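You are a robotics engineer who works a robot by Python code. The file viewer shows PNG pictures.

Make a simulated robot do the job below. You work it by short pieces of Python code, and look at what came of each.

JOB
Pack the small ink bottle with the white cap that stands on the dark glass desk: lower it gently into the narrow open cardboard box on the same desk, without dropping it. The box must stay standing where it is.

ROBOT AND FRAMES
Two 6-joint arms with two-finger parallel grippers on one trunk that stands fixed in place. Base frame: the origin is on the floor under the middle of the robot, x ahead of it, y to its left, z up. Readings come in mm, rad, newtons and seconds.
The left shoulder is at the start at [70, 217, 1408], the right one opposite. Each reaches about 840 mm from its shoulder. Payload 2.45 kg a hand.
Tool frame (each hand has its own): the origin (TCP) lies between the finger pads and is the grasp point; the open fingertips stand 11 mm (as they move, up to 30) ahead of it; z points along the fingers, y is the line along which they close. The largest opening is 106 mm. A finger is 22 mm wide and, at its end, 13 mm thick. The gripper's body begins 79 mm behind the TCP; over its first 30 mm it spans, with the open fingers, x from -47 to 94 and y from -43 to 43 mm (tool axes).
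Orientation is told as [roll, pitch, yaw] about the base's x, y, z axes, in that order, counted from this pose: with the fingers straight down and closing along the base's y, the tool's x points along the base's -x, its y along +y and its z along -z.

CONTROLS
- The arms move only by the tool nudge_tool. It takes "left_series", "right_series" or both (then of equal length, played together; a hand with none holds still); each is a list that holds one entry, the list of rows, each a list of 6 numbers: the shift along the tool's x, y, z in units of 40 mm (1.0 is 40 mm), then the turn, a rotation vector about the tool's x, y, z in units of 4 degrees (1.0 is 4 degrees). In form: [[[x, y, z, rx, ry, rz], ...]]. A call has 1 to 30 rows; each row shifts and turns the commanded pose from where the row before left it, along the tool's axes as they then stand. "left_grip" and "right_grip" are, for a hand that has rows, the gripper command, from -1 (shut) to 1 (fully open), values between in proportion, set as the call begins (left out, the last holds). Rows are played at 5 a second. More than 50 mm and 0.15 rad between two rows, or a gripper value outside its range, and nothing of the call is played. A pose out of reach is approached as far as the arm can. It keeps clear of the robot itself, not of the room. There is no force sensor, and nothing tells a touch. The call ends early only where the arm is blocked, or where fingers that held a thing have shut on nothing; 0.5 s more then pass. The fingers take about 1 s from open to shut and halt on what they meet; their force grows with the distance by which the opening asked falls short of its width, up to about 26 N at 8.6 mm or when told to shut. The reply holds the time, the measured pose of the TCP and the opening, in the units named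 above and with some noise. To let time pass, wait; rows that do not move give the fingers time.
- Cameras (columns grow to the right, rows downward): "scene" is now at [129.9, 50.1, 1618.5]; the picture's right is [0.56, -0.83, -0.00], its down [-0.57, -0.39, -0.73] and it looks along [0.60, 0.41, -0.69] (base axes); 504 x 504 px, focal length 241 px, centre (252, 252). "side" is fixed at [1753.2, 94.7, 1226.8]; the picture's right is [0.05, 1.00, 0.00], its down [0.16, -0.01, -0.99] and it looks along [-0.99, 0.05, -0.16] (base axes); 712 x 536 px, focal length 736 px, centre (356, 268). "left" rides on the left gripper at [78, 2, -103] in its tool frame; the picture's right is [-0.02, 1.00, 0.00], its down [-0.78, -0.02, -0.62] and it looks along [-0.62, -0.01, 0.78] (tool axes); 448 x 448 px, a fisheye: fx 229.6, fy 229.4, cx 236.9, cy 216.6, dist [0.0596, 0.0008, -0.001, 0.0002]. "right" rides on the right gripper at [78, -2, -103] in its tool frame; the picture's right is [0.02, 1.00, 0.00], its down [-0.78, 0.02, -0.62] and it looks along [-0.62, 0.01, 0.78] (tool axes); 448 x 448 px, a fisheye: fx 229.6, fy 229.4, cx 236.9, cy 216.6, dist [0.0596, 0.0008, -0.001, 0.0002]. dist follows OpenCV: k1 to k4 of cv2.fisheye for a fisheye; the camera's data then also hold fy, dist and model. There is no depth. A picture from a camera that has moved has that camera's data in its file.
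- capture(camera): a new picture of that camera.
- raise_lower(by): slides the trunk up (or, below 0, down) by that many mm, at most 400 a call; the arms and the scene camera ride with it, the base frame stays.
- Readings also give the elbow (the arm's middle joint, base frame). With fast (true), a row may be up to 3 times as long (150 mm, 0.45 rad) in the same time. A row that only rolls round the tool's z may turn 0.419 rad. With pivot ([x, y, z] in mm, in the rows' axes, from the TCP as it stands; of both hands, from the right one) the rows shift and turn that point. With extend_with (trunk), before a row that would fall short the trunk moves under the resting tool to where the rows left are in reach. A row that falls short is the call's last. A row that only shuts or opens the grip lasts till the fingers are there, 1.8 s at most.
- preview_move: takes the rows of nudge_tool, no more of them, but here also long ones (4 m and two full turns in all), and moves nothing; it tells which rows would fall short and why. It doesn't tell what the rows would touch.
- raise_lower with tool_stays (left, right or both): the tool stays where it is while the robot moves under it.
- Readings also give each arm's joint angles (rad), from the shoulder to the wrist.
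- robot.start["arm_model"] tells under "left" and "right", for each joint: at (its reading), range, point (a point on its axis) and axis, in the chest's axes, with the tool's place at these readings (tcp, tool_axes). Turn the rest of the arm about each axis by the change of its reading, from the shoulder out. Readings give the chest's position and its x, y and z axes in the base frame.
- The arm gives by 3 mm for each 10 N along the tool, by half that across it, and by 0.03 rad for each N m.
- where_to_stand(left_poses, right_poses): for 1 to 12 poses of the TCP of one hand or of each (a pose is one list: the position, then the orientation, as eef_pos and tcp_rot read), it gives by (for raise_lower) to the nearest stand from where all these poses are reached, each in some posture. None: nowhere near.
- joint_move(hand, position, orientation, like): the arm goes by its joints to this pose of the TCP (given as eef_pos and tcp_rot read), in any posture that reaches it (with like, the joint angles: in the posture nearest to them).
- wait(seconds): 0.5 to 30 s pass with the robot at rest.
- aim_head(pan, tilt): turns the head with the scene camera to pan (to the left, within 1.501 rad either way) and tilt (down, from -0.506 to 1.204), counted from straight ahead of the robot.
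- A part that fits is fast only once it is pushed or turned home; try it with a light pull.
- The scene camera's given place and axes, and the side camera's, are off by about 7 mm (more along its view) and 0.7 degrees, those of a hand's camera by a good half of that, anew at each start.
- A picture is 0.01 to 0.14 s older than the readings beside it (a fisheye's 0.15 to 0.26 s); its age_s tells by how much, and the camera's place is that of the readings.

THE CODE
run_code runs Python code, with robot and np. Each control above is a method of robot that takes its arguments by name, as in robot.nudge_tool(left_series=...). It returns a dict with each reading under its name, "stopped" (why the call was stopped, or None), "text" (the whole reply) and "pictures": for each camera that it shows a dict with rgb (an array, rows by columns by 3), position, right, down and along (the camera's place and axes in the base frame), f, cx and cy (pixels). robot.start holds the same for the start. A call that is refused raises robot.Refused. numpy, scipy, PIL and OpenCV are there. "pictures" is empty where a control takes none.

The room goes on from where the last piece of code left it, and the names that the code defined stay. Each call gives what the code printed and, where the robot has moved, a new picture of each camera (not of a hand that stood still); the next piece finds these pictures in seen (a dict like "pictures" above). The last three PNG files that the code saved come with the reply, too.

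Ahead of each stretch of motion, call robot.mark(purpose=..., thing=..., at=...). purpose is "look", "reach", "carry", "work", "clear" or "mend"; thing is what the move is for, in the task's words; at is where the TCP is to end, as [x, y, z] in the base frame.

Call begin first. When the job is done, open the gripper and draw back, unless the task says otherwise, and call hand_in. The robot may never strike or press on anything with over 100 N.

Request:
begin()

```text
The code runs in /workdir/runs/start0.
clock: 0.0
left_eef_pos: [641.9, 217.0, 1130.7]
left_tcp_rot: [0.001, 0.0, 0.001]
left_gripper_width: 105.9
left_joint angles: [0.934, 0.0, 0.0, 1.033, 0.0, -1.963, 0.0]
left_elbow: [326.0, 218.4, 1253.7]
right_eef_pos: [642.0, -216.4, 1151.5]
right_tcp_rot: [-0.001, 0.001, -0.001]
right_gripper_width: 105.8
right_joint angles: [0.962, 0.0, 0.0, 1.045, 0.0, -2.005, 0.0]
right_elbow: [331.7, -218.7, 1262.6]
trunk travel left (down, up): [-880.0, 60.0]
chest position: [6.1, 0.4, 1407.8]
chest axes: [[1.0, 0.0, -0.0042], [0.0, 1.0, 0.0], [0.0042, 0.0, 1.0]]
head pan, tilt: [0.6, 0.756]
at 0 s; pictures: scene, right, left, side
```

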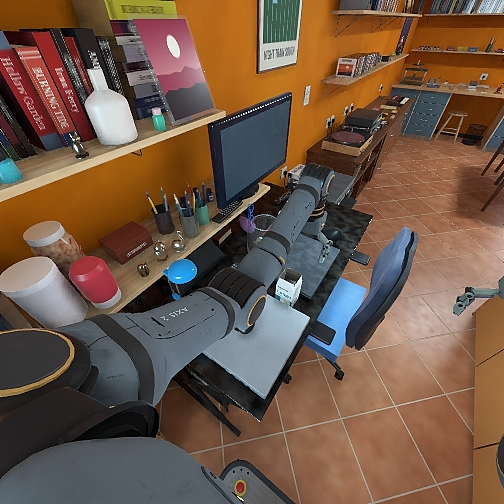

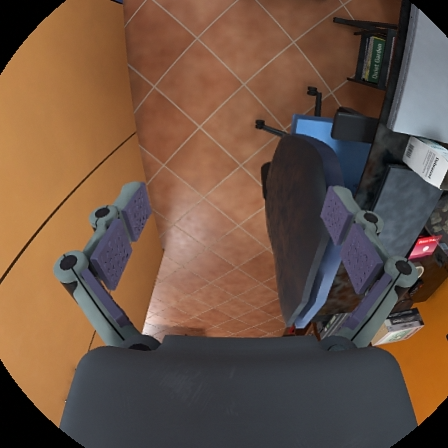

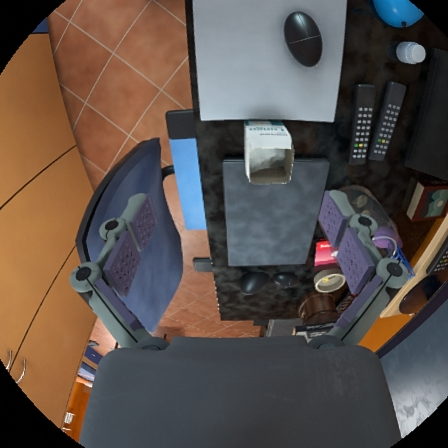

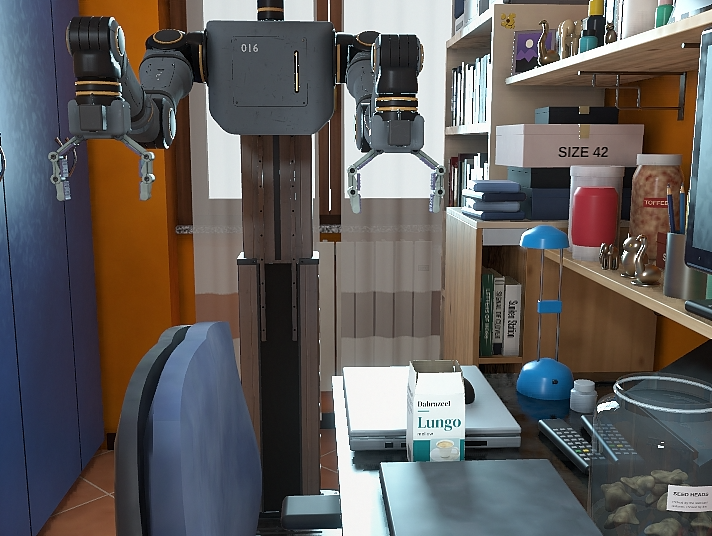

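```python
from PIL import Image
import cv2, json
s=robot.start
print(s.keys())
for k,v in s.items():
    if k not in('pictures','text'): print(k,v)
for c,p in s['pictures'].items():
    print(c,{k:v for k,v in p.items() if k!='rgb'})
def crop(p,box,scale,name):
    im=Image.fromarray(p['rgb'] if isinstance(p,dict) else p).crop(box)
    im=im.resize((int(im.width*scale),int(im.height*scale)),Image.BICUBIC); im.save(name)
P=s['pictures']
crop(P['side'],(380,200,712,500),3.5,'a.png')
crop(P['left'],(224,0,448,224),4.5,'b.png')
crop(P['scene'],(120,170,380,430),4,'c.png')
```

```text
dict_keys(['stopped', 'text', 'clock', 'left_eef_pos', 'left_tcp_rot', 'left_gripper_width', 'left_joint angles', 'left_elbow', 'right_eef_pos', 'right_tcp_rot', 'right_gripper_width', 'right_joint angles', 'right_elbow', 'trunk travel left (down, up)', 'chest position', 'chest axes', 'head pan, tilt', 'pictures', 'arm_model'])
stopped None
clock 0.0
left_eef_pos [641.9, 217.0, 1130.7]
left_tcp_rot [0.001, 0.0, 0.001]
left_gripper_width 105.9
left_joint angles [0.934, 0.0, 0.0, 1.033, 0.0, -1.963, 0.0]
left_elbow [326.0, 218.4, 1253.7]
right_eef_pos [642.0, -216.4, 1151.5]
right_tcp_rot [-0.001, 0.001, -0.001]
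right_gripper_width 105.8
right_joint angles [0.962, 0.0, 0.0, 1.045, 0.0, -2.005, 0.0]
right_elbow [331.7, -218.7, 1262.6]
trunk travel left (down, up) [-880.0, 60.0]
chest position [6.1, 0.4, 1407.8]
chest axes [[1.0, 0.0, -0.0042], [0.0, 1.0, 0.0], [0.0042, 0.0, 1.0]]
head pan, tilt [0.6, 0.756]
arm_model {'left': {'at': [0.93323, -0.00035, 0.0, 1.03323, -0.0007, -1.96332, -0.00035], 'range': [[-1.15192, 2.96706], [-0.40143, 2.56563], [0.0, 0.0], [0.03491, 2.51327], [-2.86234, 2.86234], [-2.00713, 0.95993], [-3.00197, 3.00197]], 'point': [[64.0, 147.6, 0.7], [64.0, 216.6, 0.7], [136.0, 216.6, -52.1], [321.4, 216.5, -151.5], [428.0, 216.5, -138.6], [629.9, 216.5, -53.2], [630.3, 216.5, -108.2]], 'axis': [[0.0, -1.0, 0.0], [0.5918, 0.0, 0.8061], [0.0, 0.0, 0.0], [-0.0003, -1.0, 0.0002], [-0.9211, 0.0002, -0.3894], [0.0, -1.0, -0.0004], [-0.0075, -0.0004, 1.0]], 'slides': [False, False, False, False, False, False, False], 'tcp': [631.5, 216.6, -270.2], 'tool_axes': [[-1.0, 0.0004, -0.0075], [0.0004, 1.0, 0.0004], [0.0075, 0.0004, -1.0]]}, 'right': {'at': [0.96203, 0.00035, 0.0, 1.04598, 0.00052, -2.00503, 0.0007], 'range': [[-1.15192, 2.96706], [-0.40143, 2.56563], [0.0, 0.0], [0.03491, 2.51327], [-2.86234, 2.86234], [-2.00713, 0.95993], [-3.00197, 3.00197]], 'point': [[64.0, -147.7, 0.7], [64.0, -216.7, 0.7], [137.5, -216.7, -50.0], [325.7, -216.8, -144.1], [431.6, -216.8, -126.7], [629.8, -216.9, -33.0], [630.2, -216.9, -88.0]], 'axis': [[0.0, -1.0, 0.0], [-0.5683, 0.0, -0.8228], [0.0, 0.0, 0.0], [-0.0003, -1.0, 0.0002], [0.9041, -0.0002, 0.4274], [0.0, -1.0, -0.0004], [0.0074, 0.0004, -1.0]], 'slides': [False, False, False, False, False, False, False], 'tcp': [631.4, -216.8, -250.0], 'tool_axes': [[-1.0, 0.0007, -0.0074], [0.0007, 1.0, 0.0004], [0.0074, 0.0004, -1.0]]}}
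scene {'position': array([ 129.9,   50.1, 1618.5]), 'right': array([ 0.5645, -0.8255, -0.0024]), 'down': array([-0.5694, -0.3873, -0.7251]), 'along': array([ 0.5976,  0.4106, -0.6887]), 'f': 241.1, 'cx': 252.0, 'cy': 252.0, 'age_s': 0.105}
right {'position': array([ 563. , -219.2, 1254.7]), 'right': array([-2.270e-02,  9.998e-01,  9.000e-04]), 'down': array([0.783 , 0.0172, 0.6218]), 'along': array([ 0.6215,  0.0149, -0.7832]), 'f': 229.6, 'cx': 236.9, 'cy': 216.6, 'fy': 229.4, 'dist': array([ 0.0596,  0.0008, -0.001 ,  0.0002]), 'model': 'fisheye', 'age_s': 0.165}
left {'position': array([ 563.1,  217.5, 1235.3]), 'right': array([0.023 , 0.9998, 0.0013]), 'down': array([ 0.7831, -0.0189,  0.6215]), 'along': array([ 0.6214, -0.0134, -0.7834]), 'f': 229.6, 'cx': 236.9, 'cy': 216.6, 'fy': 229.4, 'dist': array([ 0.0596,  0.0008, -0.001 ,  0.0002]), 'model': 'fisheye', 'age_s': 0.231}
side {'position': array([1753.2,   94.7, 1226.8]), 'right': array([0.0469, 0.9989, 0.    ]), 'down': array([ 0.1638, -0.0077, -0.9865]), 'along': array([-0.9854,  0.0463, -0.1639]), 'f': 736.3, 'cx': 356.0, 'cy': 268.0, 'age_s': 0.11}
at 0 s; pictures: a.png, b.png, c.png
```

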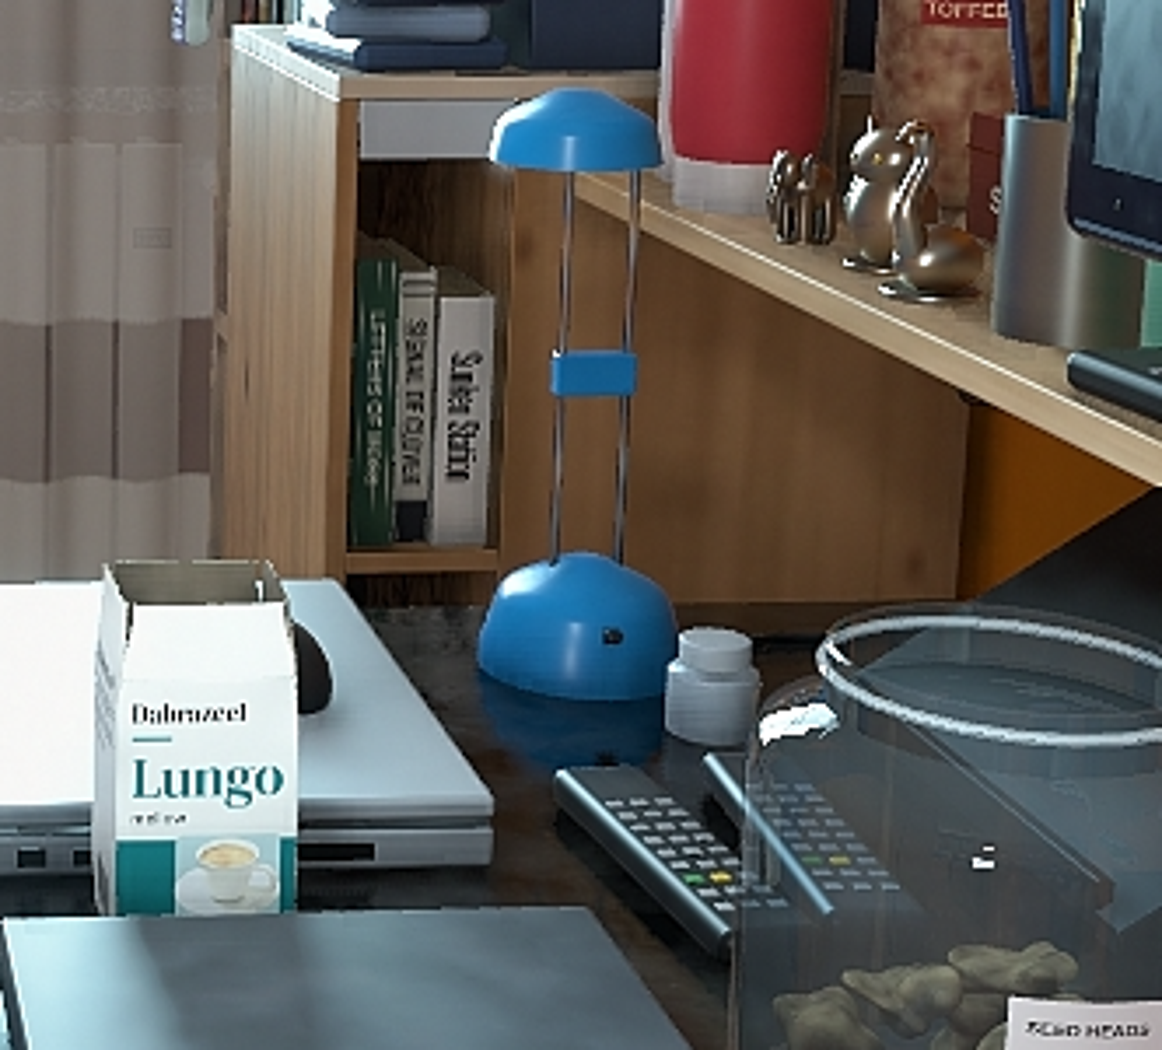

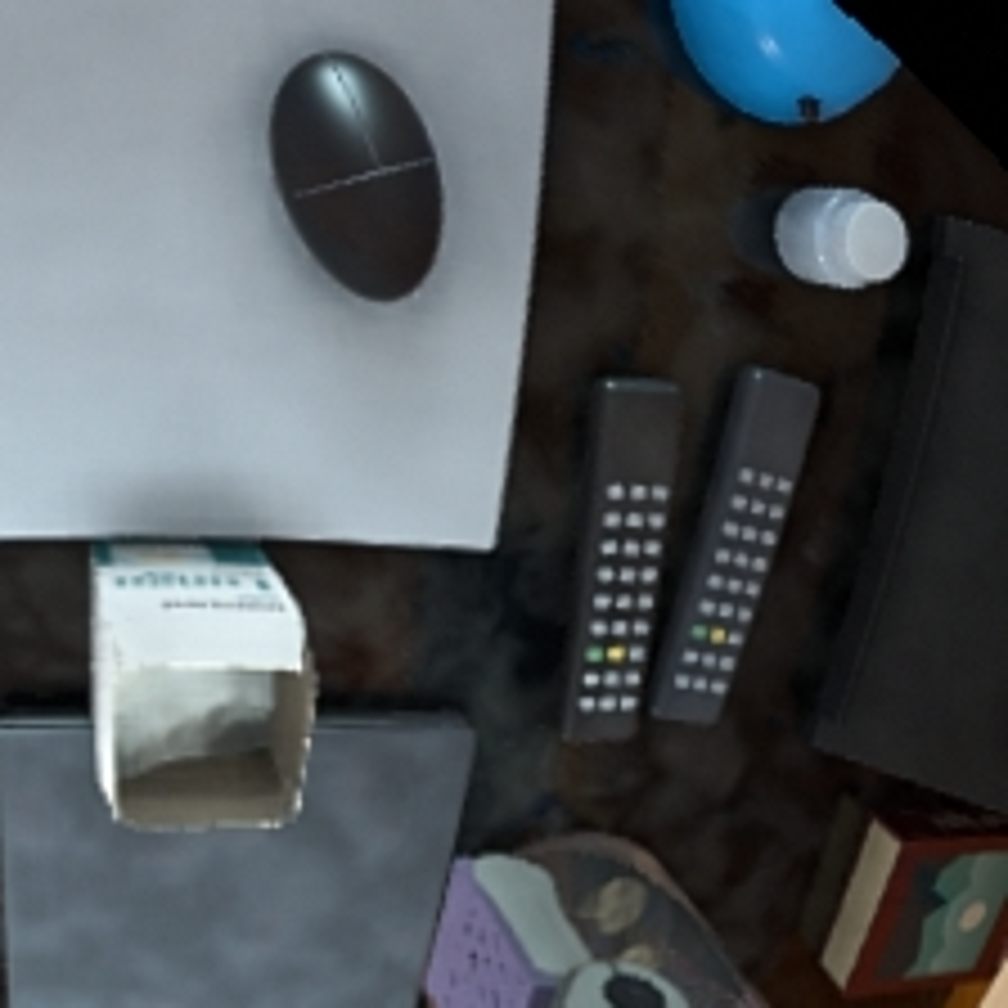

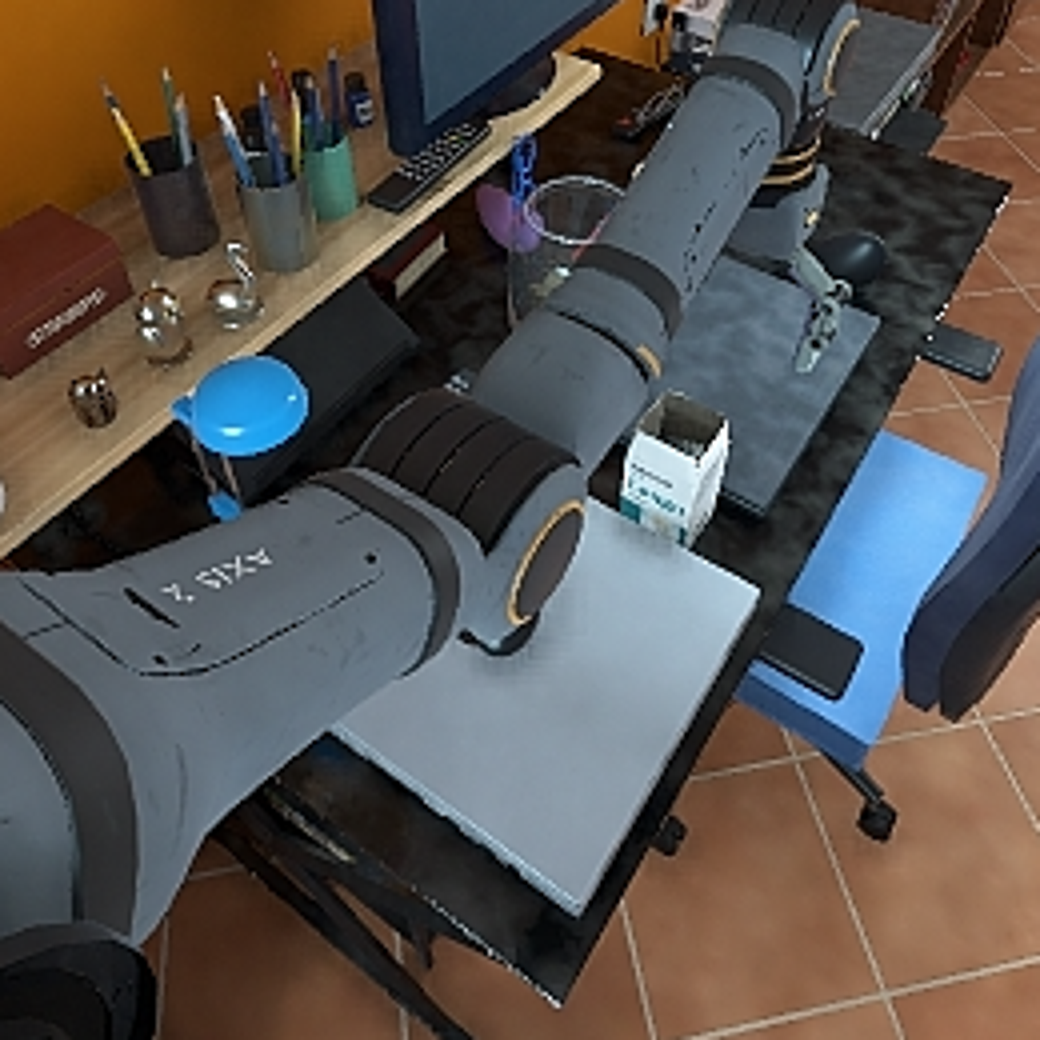

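```python
from scipy.spatial.transform import Rotation as Rot
np.set_printoptions(precision=1,suppress=True)
def ray(p,u,v):
    if p.get('model')=='fisheye':
        x=(u-p['cx'])/p['f']; y=(v-p['cy'])/p['fy']; td=np.hypot(x,y); k=p['dist']; t=td
        for _ in range(30): t=td/(1+k[0]*t**2+k[1]*t**4+k[2]*t**6+k[3]*t**8)
        d=np.array([np.sin(t)*x/max(td,1e-9),np.sin(t)*y/max(td,1e-9),np.cos(t)])
    else:
        d=np.array([(u-p['cx'])/p['f'],(v-p['cy'])/p['f'],1.])
    w=d[0]*p['right']+d[1]*p['down']+d[2]*p['along']
    return np.array(p['position'],float),w/np.linalg.norm(w)
def proj(p,X):
    X=np.atleast_2d(X)-p['position']
    c=np.stack([X@p['right'],X@p['down'],X@p['along']],1)
    if p.get('model')=='fisheye':
        r=np.hypot(c[:,0],c[:,1]); t=np.arctan2(r,c[:,2]);k=p['dist']
        td=t*(1+k[0]*t**2+k[1]*t**4+k[2]*t**6+k[3]*t**8)
        return np.stack([p['cx']+p['f']*td*c[:,0]/r,p['cy']+p['fy']*td*c[:,1]/r],1)
    return np.stack([p['cx']+p['f']*c[:,0]/c[:,2],p['cy']+p['f']*c[:,1]/c[:,2]],1)
def tri(*obs):
    A=np.zeros((3,3));b=np.zeros(3);rs=[]
    for p,u,v in obs:
        o,d=ray(p,u,v);M=np.eye(3)-np.outer(d,d);A+=M;b+=M@o;rs.append((o,M))
    X=np.linalg.solve(A,b)
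    return X,np.array([np.linalg.norm(M@(X-o)) for o,M in rs])
def onz(p,u,v,z):
    o,d=ray(p,u,v);return o+d*(z-o[2])/d[2]
def avg(cam,n=8):
    ps=[robot.capture(camera=cam)['pictures'][cam] for _ in range(n)]
    p=dict(ps[-1]);p['rgb']=np.mean([q['rgb'].astype(float) for q in ps],0).clip(0,255).astype(np.uint8)
    for k in('position','right','down','along'): p[k]=np.mean([q[k] for q in ps],0)
    return p
from PIL import ImageDraw
def zoom(p,box,scale,name,gamma=1,pts=None,lines=None,step=10):
    a=(255*(p['rgb']/255.)**gamma).astype(np.uint8)
    im=Image.fromarray(a).crop(box);im=im.resize((int(im.width*scale),int(im.height*scale)),Image.BICUBIC)
    d=ImageDraw.Draw(im)
    f=lambda u,v:((u+.5-box[0])*scale,(v+.5-box[1])*scale)
    for u in range((box[0]//step+1)*step,box[2],step):
        x=f(u,0)[0];d.line([(x,0),(x,8)],fill='yellow');d.text((x-8,10),str(u),fill='yellow')
    for v in range((box[1]//step+1)*step,box[3],step):
        y=f(0,v)[1];d.line([(0,y),(8,y)],fill='yellow');d.text((10,y-5),str(v),fill='yellow')
    if pts is not None:
        for u,v in proj(p,pts):
            x,y=f(u,v);d.ellipse([x-2,y-2,x+2,y+2],fill='red')
    if lines is not None:
        for L in lines: d.line([f(u,v) for u,v in proj(p,L)],fill='red')
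    im.save(name)
A={c:avg(c) for c in('left','side','scene','right')}
zoom(A['left'],(225,105,315,195),11,'a.png',0.8)
zoom(A['side'],(385,350,495,470),9,'b.png')
zoom(A['scene'],(260,255,320,315),16,'c.png')
```

```text
at 0 s; pictures: a.png, b.png, c.png
```

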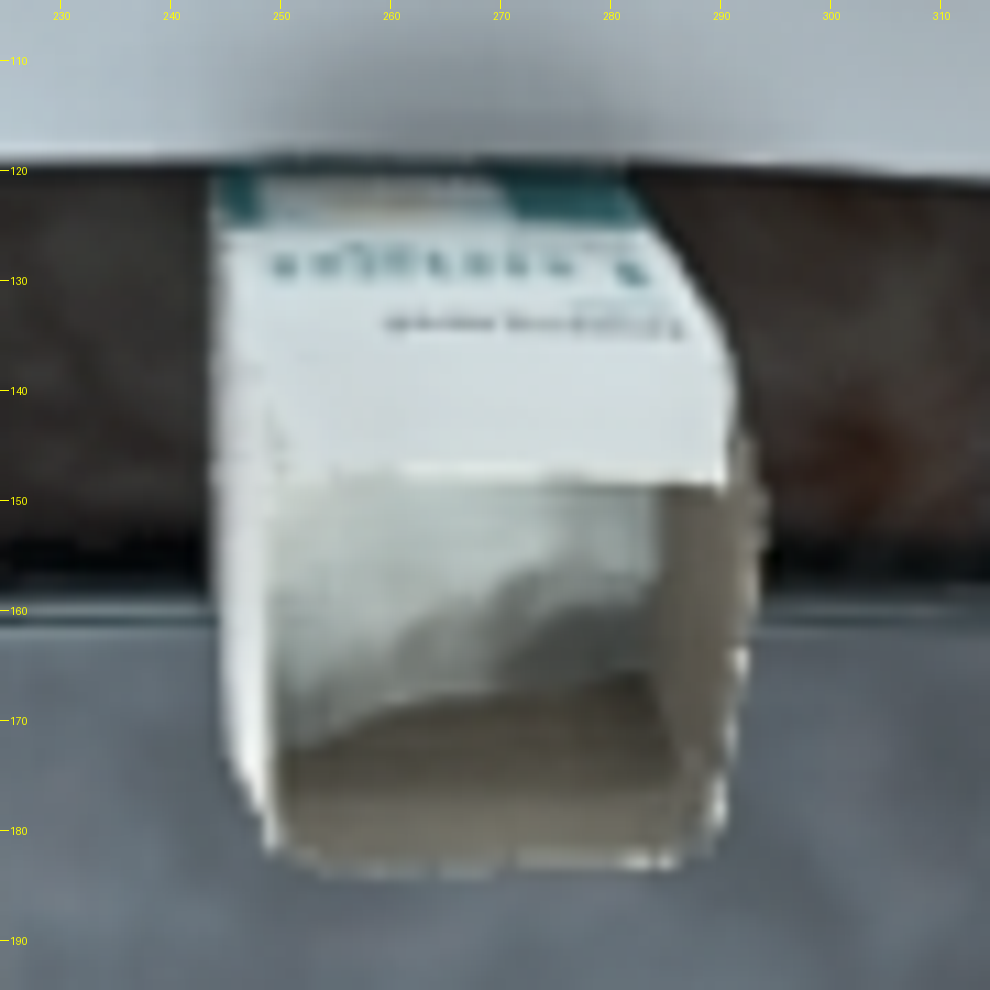

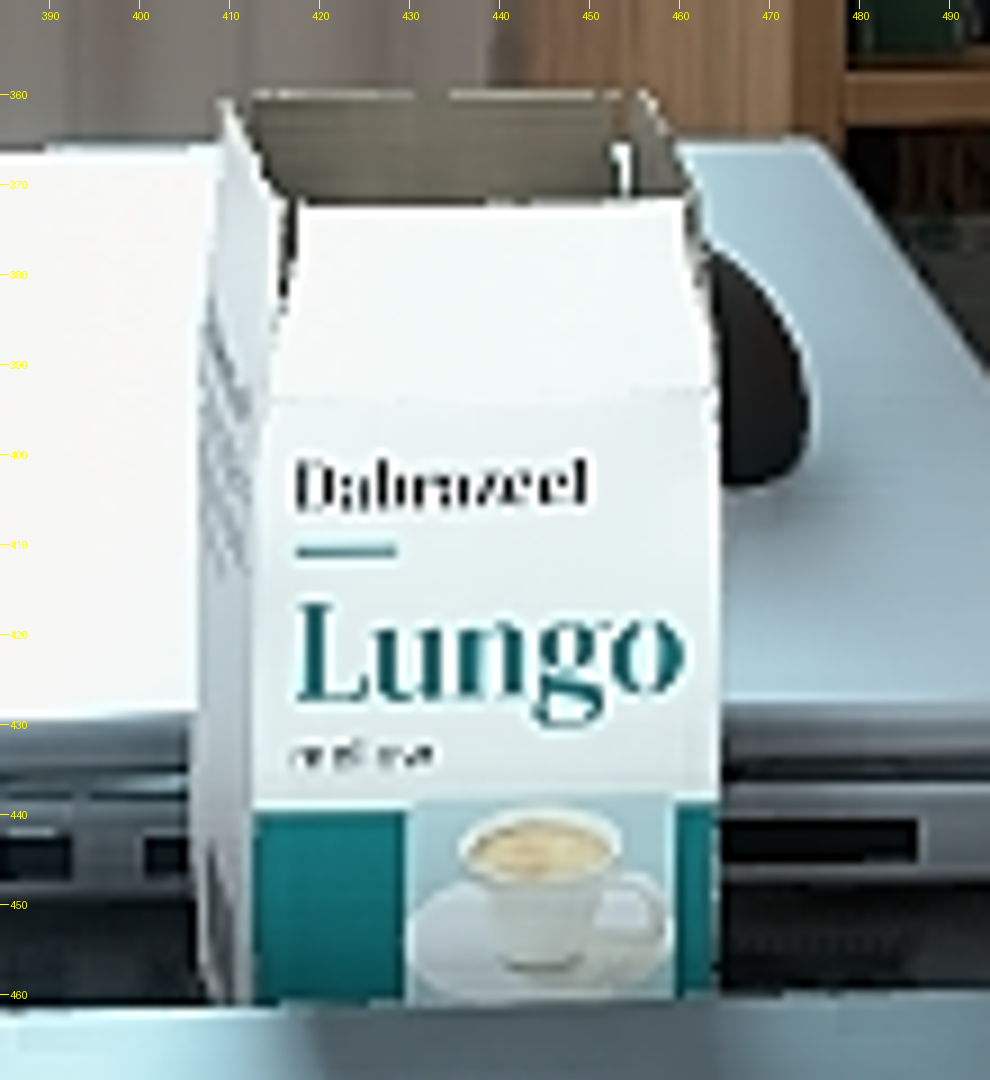

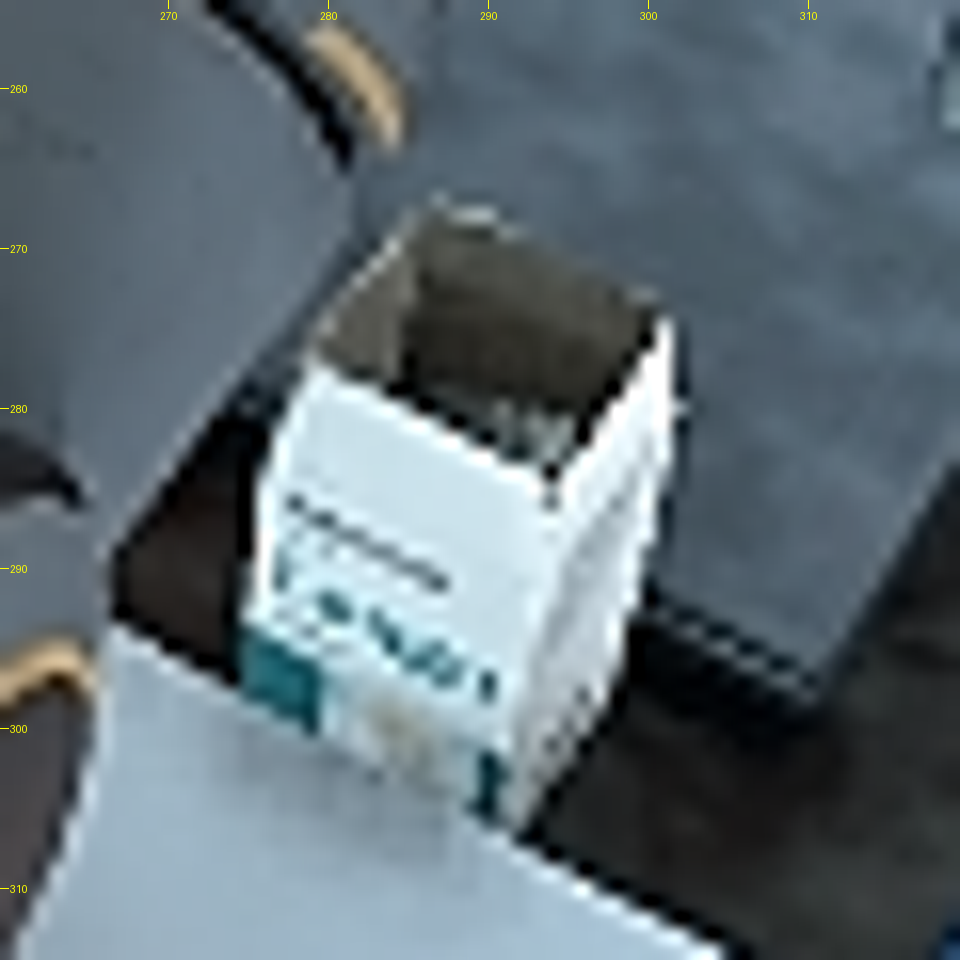

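```python
L,S,C,R_=A['left'],A['side'],A['scene'],A['right']
print('rim near -y',tri((L,250,148),(S,411,360),(C,294,284.5)))
print('rim near +y',tri((L,291,148),(S,454,360),(C,279,277)))
print('rim far -y',tri((L,251,183),(S,417,372),(C,301,274)))
print('rim far +y',tri((L,288,182.5),(S,460.5,371.5),(C,286.5,267)))
print('fold far -y',tri((L,246,176),(S,413.5,394)))
print('fold far +y',tri((L,287,175.5),(S,464.5,392.5)))
print('laptop corner',tri((L,334,121.5),(S,521,427),(C,266.5,293)))
print('cap top',tri((L,418,53),(S,584,382)))
zoom(L,(360,0,448,100),10,'a.png',0.55)
zoom(S,(500,330,712,480),5,'b.png',0.7)
zoom(R_,(380,110,448,220),9,'c.png')
```

```text
rim near -y (array([688.3, 235. , 910.2]), array([2.4, 7.6, 8.2]))
rim near +y (array([688.4, 298.9, 909.7]), array([3.2, 6.5, 8.7]))
rim far -y (array([749. , 236.5, 910.9]), array([1.9, 7.9, 7.9]))
rim far +y (array([748.5, 298.8, 911.4]), array([2.4, 8. , 9.3]))
fold far -y (array([755. , 226.4, 878.7]), array([3., 3.]))
fold far +y (array([753.9, 299.3, 879.9]), array([2.6, 2.6]))
laptop corner (array([678.6, 387.1, 793.1]), array([21. , 14.6, 34.9]))
cap top (array([511.3, 561.2, 811.6]), array([1.2, 1.2]))
at 0 s; pictures: a.png, b.png, c.png
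```

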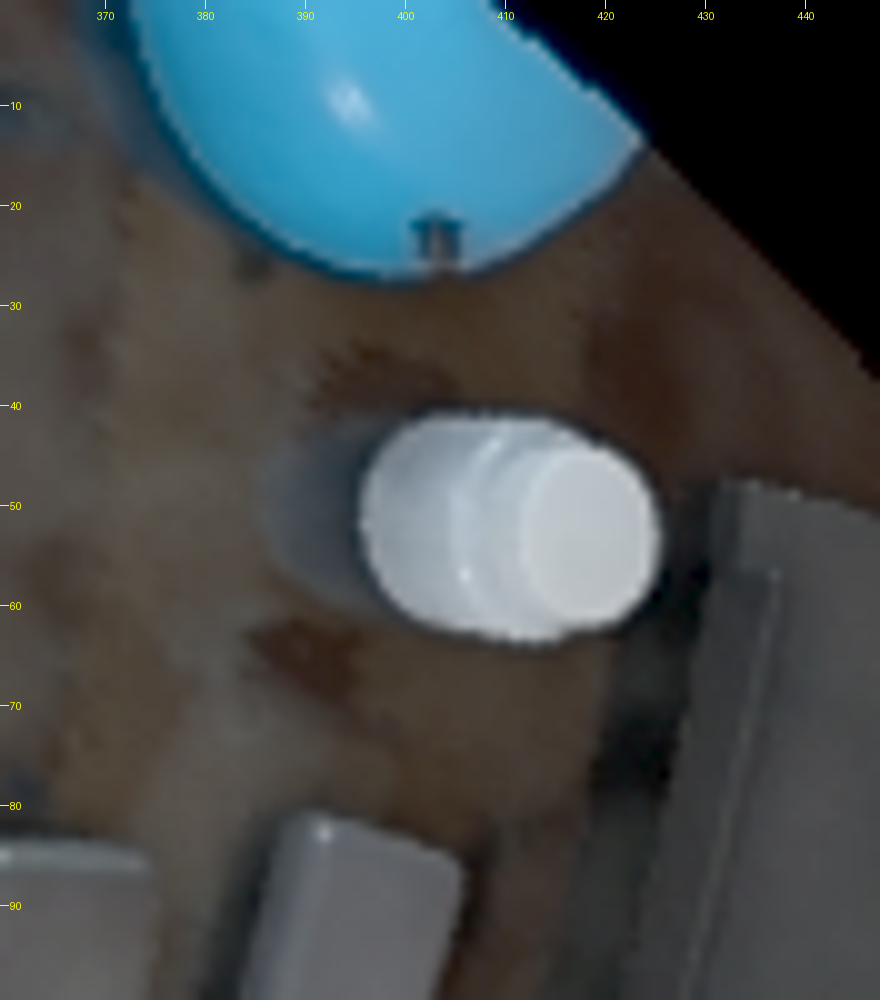

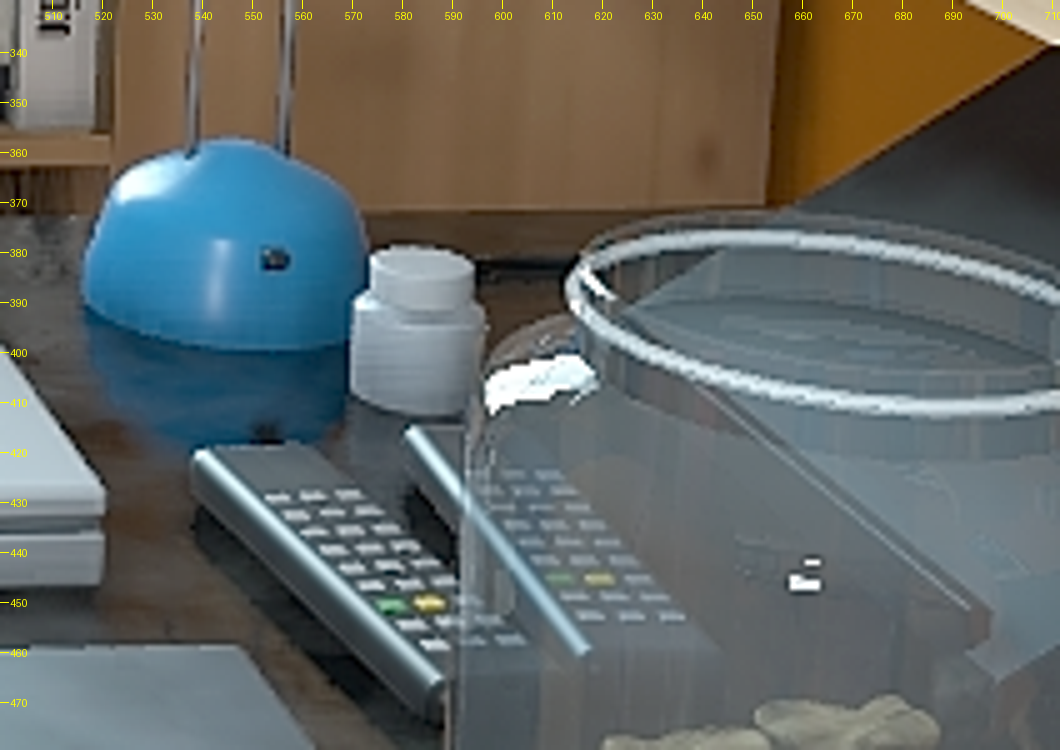

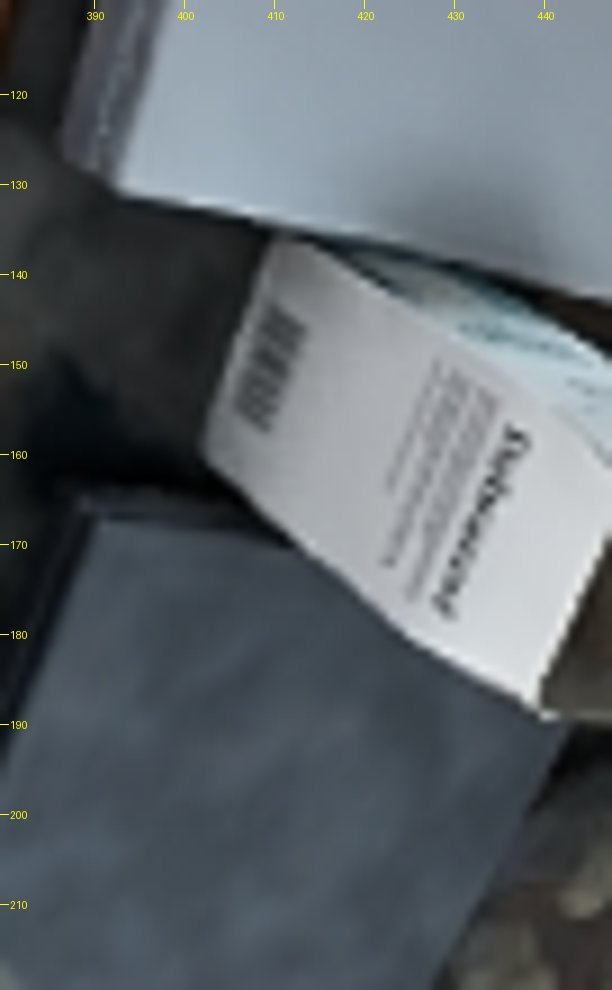

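```python
zoom(S,(335,20,475,225),5,'a.png',0.7)
zoom(S,(490,200,712,400),5,'b.png',0.8)
zoom(C,(100,190,290,320),6,'c.png',0.7)
```

```text
at 0 s; pictures: a.png, b.png, c.png
```

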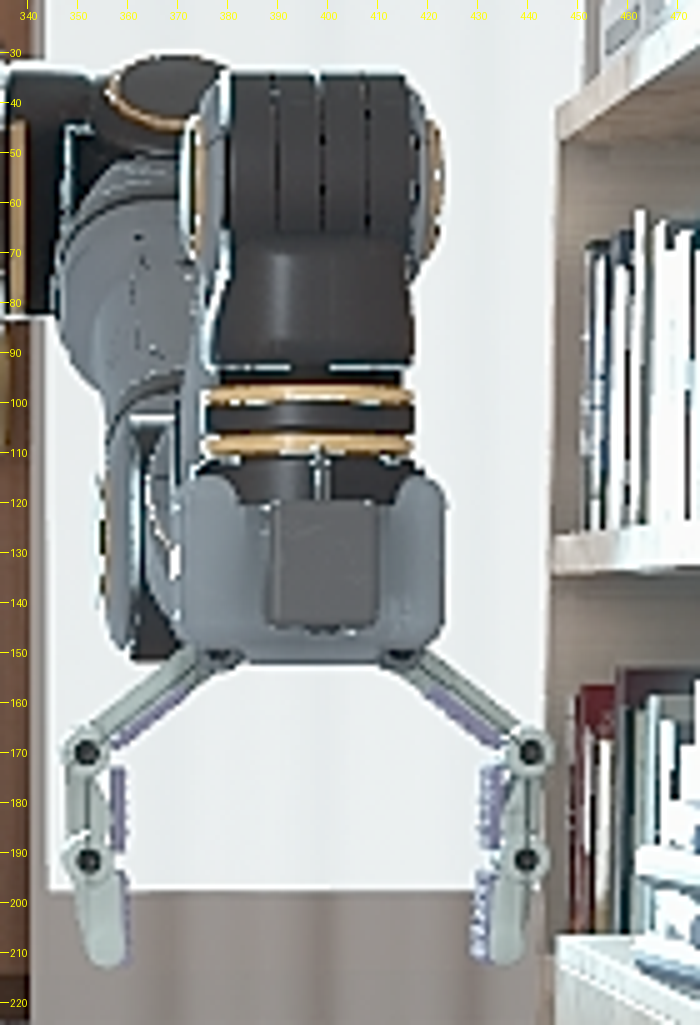

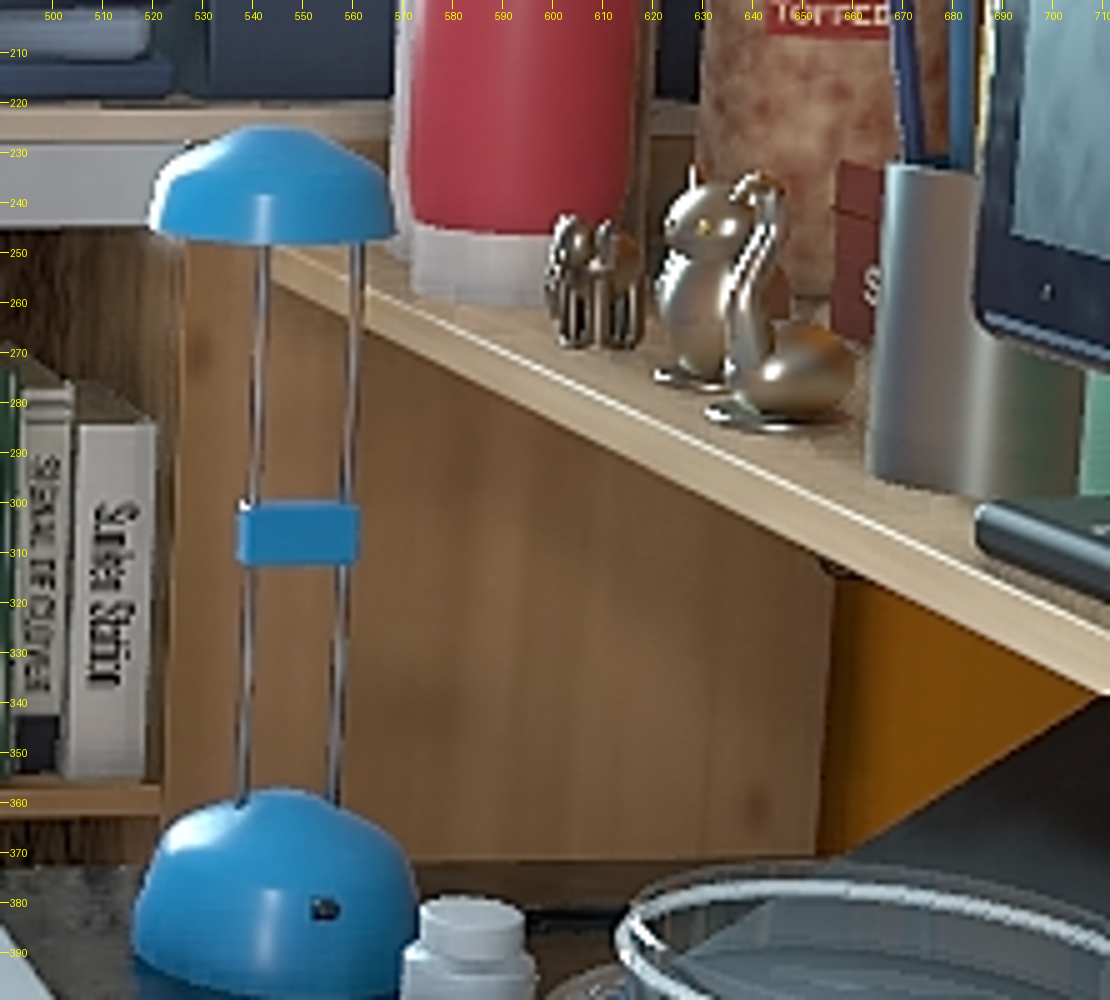

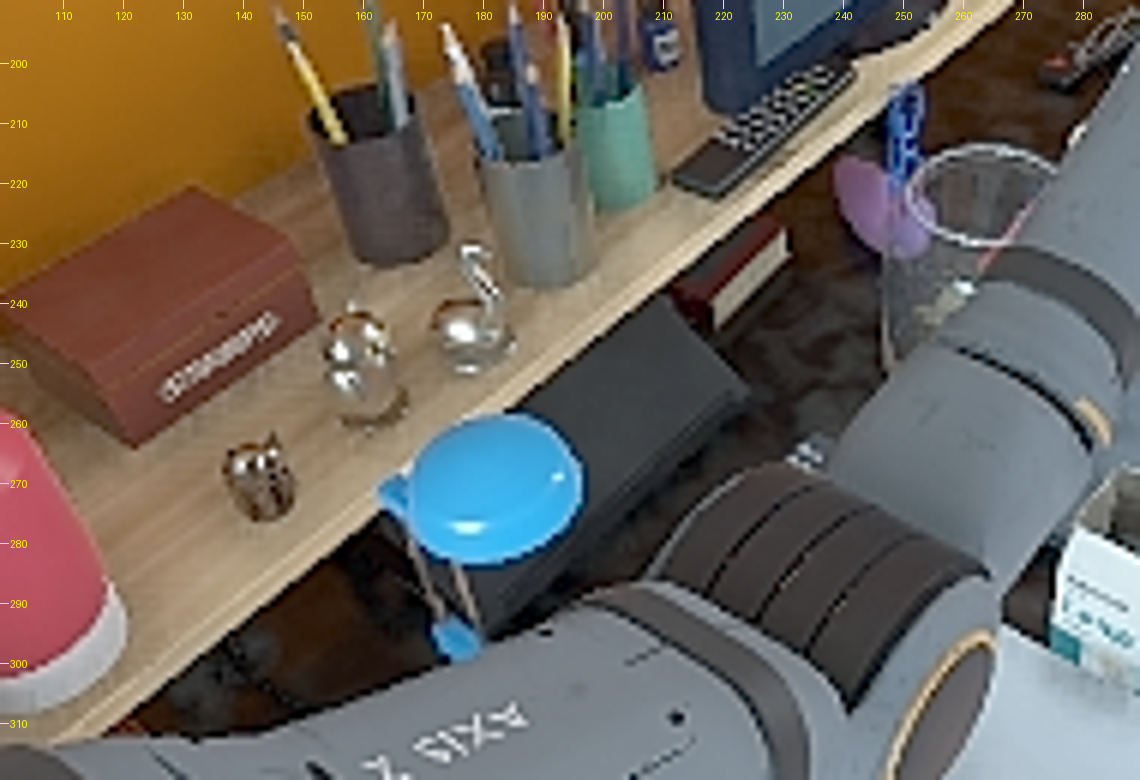

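```python
print('lamp head',tri((S,544,240),(C,182,271)))
print('lamp clip',tri((S,549,305),(C,175,296)))
print('lamp switch',tri((S,554.5,381),(L,403,23.5)))
print('cat foot',tri((S,630,274),(C,162,257)))
print('eleph',tri((S,608,258),(C,142.5,270)))
print('swan head',tri((S,640,236),(C,178,231)))
print('remote corner',tri((S,685,300),(C,219,221.5)))
# shelf edge line from two planes
def plane(p,a,b):
    o,d1=ray(p,*a);_,d2=ray(p,*b);n=np.cross(d1,d2);n/=np.linalg.norm(n);return n,n@o
n1,c1=plane(S,(563,257),(711,329)); n2,c2=plane(C,(115,309),(250,201))
for x in(300,400,500,600,700,800):
    print('shelf',x,np.linalg.solve([n1[1:],n2[1:]],[c1-n1[0]*x,c2-n2[0]*x]))
print('dark corner near',tri((L,433,48),(S,623,392)))
print('dark corner far',tri((L,405,166),(S,697,453)),tri((L,405,166),(C,224,256)))
print('remote1 corner',tri((L,357,85),(S,540,420)))
print('remote2 corner',tri((L,391,82),(S,581,415)))
print('yellow btn',tri((L,360.5,145),(S,585,450)))
print('box bottom far -y', onz(R_,401.5,160,757),onz(R_,409,135,757), onz(S,408,461,757))
print('box rim far -y',tri((R_,439,188),(L,249,182),(S,415,372)))
print('bottle bottom', onz(L,395.5,51,757),onz(S,585,412.5,757))
print('tcp in side',proj(S,[[641.9,217,1130.7-11],[642,-216.4,1151.5-11]]))
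print('tcp in scene',proj(C,[[641.9,217-59,1130.7-11],[642,-216.4+59,1151.5-11]]))
zoom(S,(40,90,180,215),7,'a.png',0.7)
zoom(C,(290,200,360,280),10,'b.png',0.7)
zoom(C,(434,260,504,340),10,'c.png',0.7)
```

```text
lamp head (array([ 419.7,  509.3, 1058.2]), array([5.3, 5.3]))
lamp clip (array([387.9, 540.1, 932. ]), array([12.3, 12.3]))
lamp switch (array([461.3, 525.1, 798.1]), array([2.1, 2.1]))
cat foot (array([ 454.5,  662.2, 1001.7]), array([8.3, 8.3]))
eleph (array([ 368.8,  653.1, 1017.4]), array([7.1, 7.1]))
swan head (array([ 532.6,  640.4, 1080.6]), array([7., 7.]))
remote corner (array([ 728.6,  625.9, 1009.9]), array([6.1, 6.1]))
shelf 300 [639.7 976.9]
shelf 400 [643.4 974.3]
shelf 500 [647.2 971.6]
shelf 600 [650.9 969. ]
shelf 700 [654.6 966.4]
shelf 800 [658.3 963.7]
dark corner near (array([486.2, 637.9, 778.2]), array([6.6, 6.6]))
dark corner far (array([770.7, 632.5, 786.4]), array([2.9, 2.9])) (array([802. , 693.1, 716.8]), array([0.7, 0.7]))
remote1 corner (array([599.4, 456. , 775.6]), array([0., 0.]))
remote2 corner (array([581.1, 532.9, 776.7]), array([1.2, 1.2]))
yellow btn (array([727.8, 487.7, 778.3]), array([1.9, 1.9]))
box bottom far -y [754.8 226.1 757. ] [683.3 221.7 757. ] [708.9 222.4 757. ]
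box rim far -y (array([748.5, 229.6, 909.2]), array([1.1, 3.9, 3.6]))
bottle bottom [513.9 546.6 757. ] [519.7 561.8 757. ]
tcp in side [[402.1 217.1]
 [111.9 204.5]]
tcp in scene [[321.9 261.9]
 [454.3 311.3]]
at 0 s; pictures: a.png, b.png, c.png
```

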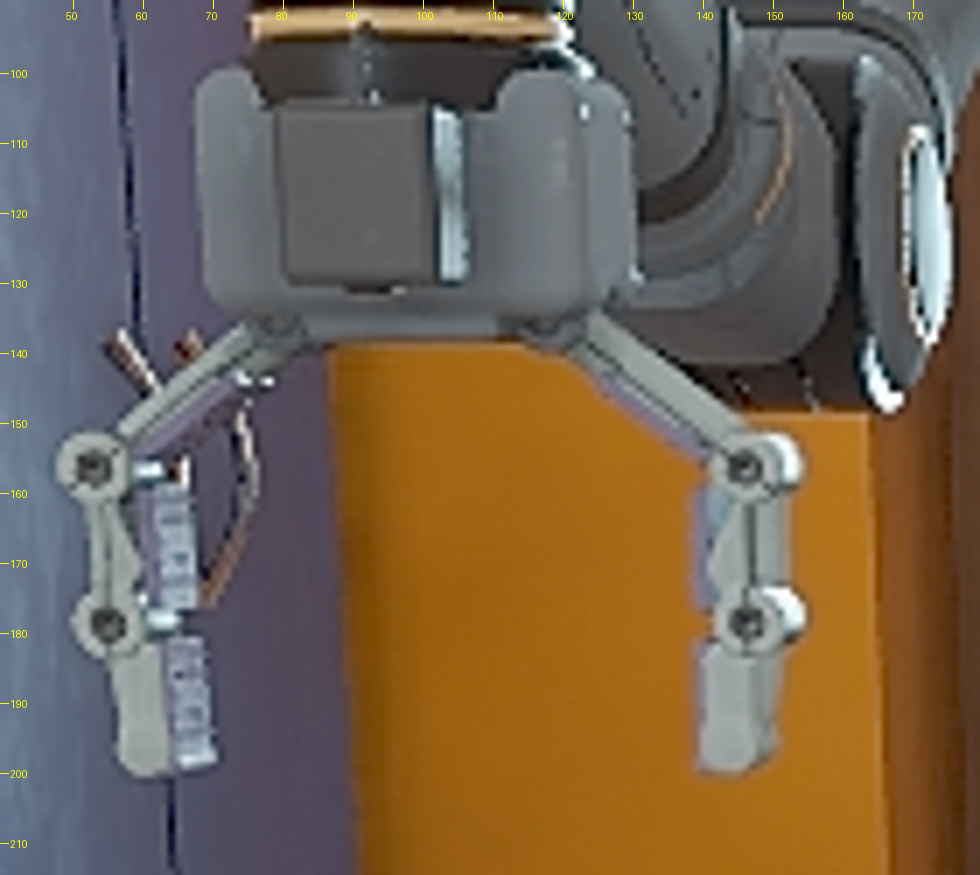

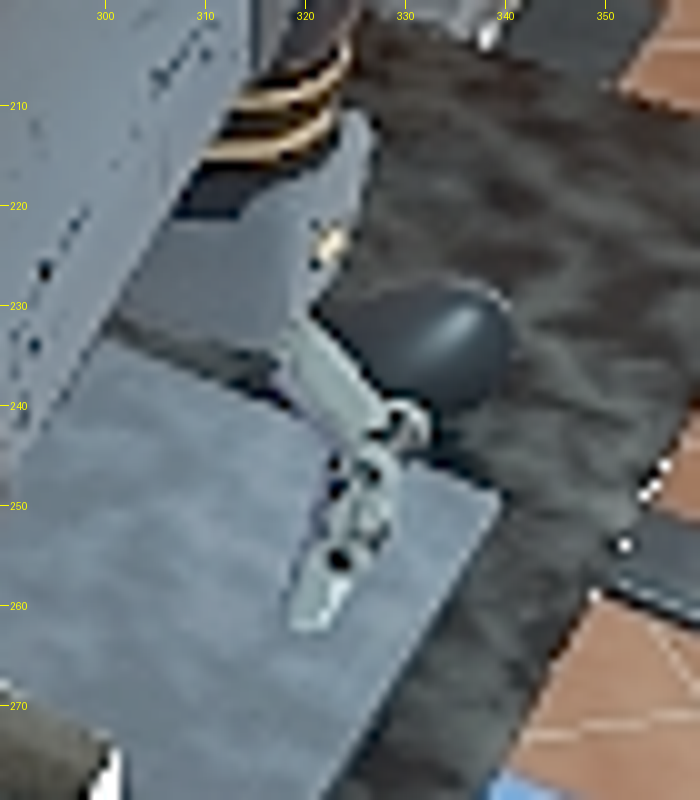

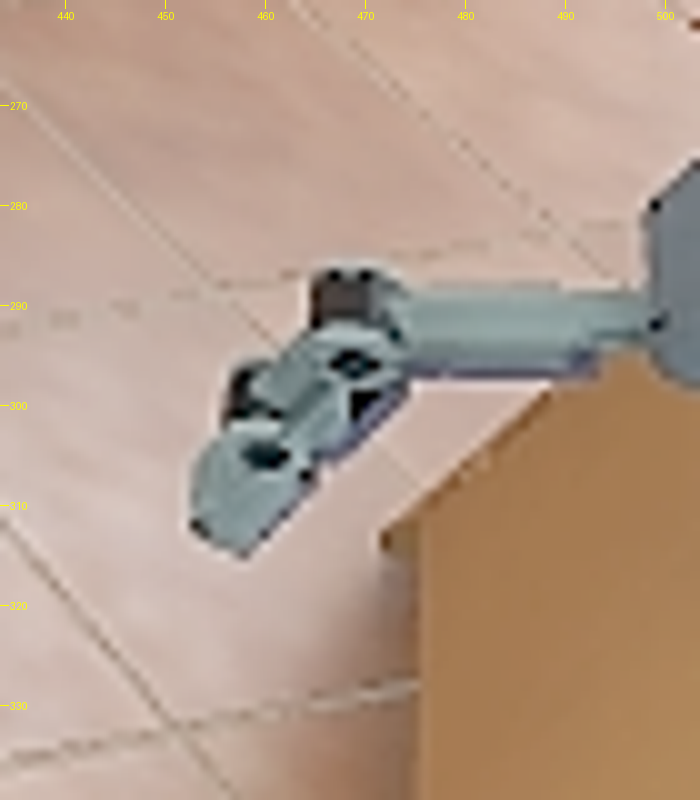

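```python
from scipy.optimize import least_squares
def adj(p,d):
    q=dict(p);Rr=Rot.from_rotvec(d[3:6]).as_matrix()
    q['position']=p['position']+d[:3]
    for k in('right','down','along'): q[k]=Rr@p[k]
    return q
cams={'L':L,'S':S,'C':C,'R':R_}
feat={
'rim_n-':{'L':(250,148),'S':(411,360),'C':(294,284.5)},
'rim_n+':{'L':(291,148),'S':(454,360),'C':(279,277)},
'rim_f-':{'L':(250.5,182.5),'S':(416.5,372),'C':(301,274),'R':(439.5,188.5)},
'rim_f+':{'L':(288,182.5),'S':(460.5,371.5),'C':(286.5,267)},
'fold_f-':{'L':(246,176),'S':(413.5,394),'R':(425,180.5)},
'fold_f+':{'L':(287,175.5),'S':(464.5,392.5)},
'lap+':{'L':(334,121.5),'S':(521,427)},
'lap-':{'L':(201,120),'S':(349,430),'C':(309.5,317),'R':(392,130.5)},
'cap':{'L':(418.3,53),'S':(584,382)},
'sw':{'L':(403,24),'S':(554.5,381)},
'yel':{'L':(360.5,145),'S':(585,450)},
'rem1':{'L':(357,85),'S':(540,420)},
'lamphead':{'S':(544,240),'C':(182,271)},
'swan':{'S':(640,236),'C':(178,231)},
'eleph':{'S':(608,258),'C':(142.5,270)},
'remc':{'S':(685,300),'C':(219,221.5)},
}
known=[('S',[641.9,217,1119.7],(395.3,213)),('S',[642,-216.4,1140.5],(104.3,200)),('C',[641.9,217-59,1119.7],(320,262)),('C',[642,-216.4+59,1140.5],(455.5,312.5))]
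names=list(feat);cn=list(cams)
X0=np.array([tri(*[(cams[c],*uv) for c,uv in feat[n].items()])[0] for n in names])
def res(x):
    r=[];cc={c:adj(cams[c],x[6*i:6*i+6]) for i,c in enumerate(cn)}
    for i,c in enumerate(cn):
        k=1 if c in'SC' else .55
        r+=list(x[6*i:6*i+3]/(4.5*k))+list(x[6*i+3:6*i+6]/(0.008*k))
    X=x[24:].reshape(-1,3)
    for n,Xi in zip(names,X):
        for c,uv in feat[n].items(): r+=list((proj(cc[c],Xi)[0]-uv)/0.8)
    for c,Xi,uv in known: r+=list((proj(cc[c],Xi)[0]-uv)/0.7)
    return np.array(r)
o=least_squares(res,np.r_[np.zeros(24),X0.ravel()],x_scale='jac')
print(o.cost)
cc={c:adj(cams[c],o.x[6*i:6*i+6]) for i,c in enumerate(cn)}
for i,c in enumerate(cn): print(c,o.x[6*i:6*i+3],np.degrees(o.x[6*i+3:6*i+6]))
for n,Xi in zip(names,o.x[24:].reshape(-1,3)): print(n,Xi,{c:(proj(cc[c],Xi)[0]-uv) for c,uv in feat[n].items()})
dS=o.x[6:12];dC=o.x[12:18]
n1,c1=plane(cc['S'],(563,257),(711,329)); n2,c2=plane(cc['C'],(115,309),(250,201))
for x in(300,500,700): print('shelf',x,np.linalg.solve([n1[1:],n2[1:]],[c1-n1[0]*x,c2-n2[0]*x]))
for z in (990,1000,1010): print(onz(cc['C'],115,309,z),onz(cc['C'],250,201,z),onz(cc['S'],563,257,z),onz(cc['S'],711,329,z),onz(cc['L'],447,213,z),onz(cc['L'],395,300,z))
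def onx(p,u,v,x):
    o,d=ray(p,u,v);return o+d*(x-o[0])/d[0]
for uv in[(251,173),(260,168.5),(270,167.5),(283,166),(268,176.5)]: print(uv,onx(cc['L'],*uv,754))
```

```text
21.050877346511978
L [-0.6  1.8  1.5] [0.1 0.  0. ]
S [ 0.5  2.7 -1.1] [ 0.1 -0.3 -0.4]
C [ 8.6  2.2 -6.8] [-0.5  0.  -0. ]
R [1.  1.4 1.7] [ 0.3 -0.1 -0. ]
rim_n- [693.3 237.7 903.5] {'L': array([0.2, 0. ]), 'S': array([-0., -0.]), 'C': array([0.3, 0.3])}
rim_n+ [693.7 302.2 902.6] {'L': array([0.5, 0.2]), 'S': array([-0.4,  0.1]), 'C': array([0.2, 0.3])}
rim_f- [753.8 238.8 905.2] {'L': array([0.1, 0.1]), 'S': array([ 0.6, -0.8]), 'C': array([0.3, 0.2]), 'R': array([-1.5, -0.6])}
rim_f+ [754.6 301.5 904.4] {'L': array([-0.3, -0.1]), 'S': array([ 0.5, -0.2]), 'C': array([0.5, 0.4])}
fold_f- [758.3 232.3 871.8] {'L': array([-0. , -0.5]), 'S': array([-0.8,  0.9]), 'R': array([1.9, 1.1])}
fold_f+ [757.9 306.5 873.9] {'L': array([0.1, 0. ]), 'S': array([-0.1,  0. ])}
lap+ [676.9 414.7 787.6] {'L': array([-0.3, -0.1]), 'S': array([ 0.2, -0.1])}
lap- [676.1 146.5 787.4] {'L': array([-0.8,  0.1]), 'S': array([0.7, 0.1]), 'C': array([0.1, 0.2]), 'R': array([ 0. , -0.1])}
cap [508.9 575.3 802.1] {'L': array([-0.1, -0. ]), 'S': array([ 0.1, -0.1])}
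sw [458.6 538.6 787.9] {'L': array([-0.2, -0. ]), 'S': array([ 0.2, -0.1])}
yel [730.7 497.6 771.2] {'L': array([-0.2, -0.1]), 'S': array([ 0.1, -0.1])}
rem1 [599.7 467.3 766.9] {'L': array([1.3, 0.3]), 'S': array([-0.9,  0.5])}
lamphead [ 430.8  514.7 1048.7] {'S': array([-0.2,  0.2]), 'C': array([-0.3, -0.4])}
swan [ 543.8  644.3 1070.4] {'S': array([ 0.1, -0.2]), 'C': array([0.2, 0.4])}
eleph [ 379.5  658.3 1006.7] {'S': array([ 0.1, -0.1]), 'C': array([0.1, 0.2])}
remc [ 739.4  628.6 1001.7] {'S': array([-0.,  0.]), 'C': array([-0.1, -0.1])}
shelf 300 [616.7 987.3]
shelf 500 [623.2 982.8]
shelf 700 [629.7 978.2]
[240.4 613.6 990. ] [959.9 622.3 990. ] [258.  611.7 990. ] [860.  602.8 990. ] [759.4 588.6 990. ] [1038.9  611.   990. ]
[ 238.8  604.5 1000. ] [ 946.7  613.1 1000. ] [ 321.5  589.9 1000. ] [ 897.9  581.4 1000. ] [ 751.5  573.6 1000. ] [1019.6  595.2 1000. ]
[ 237.2  595.5 1010. ] [ 933.5  603.9 1010. ] [ 384.9  568.  1010. ] [ 935.8  559.9 1010. ] [ 743.5  558.7 1010. ] [1000.3  579.3 1010. ]
(251, 173) [754.  241.3 870.4]
(260, 168.5) [754.  259.  852.8]
(270, 167.5) [754.  278.2 849. ]
(283, 166) [754.  304.  842.6]
(268, 176.5) [754.  270.2 884.3]
at 0 s; pictures: none, as the robot has not moved
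```

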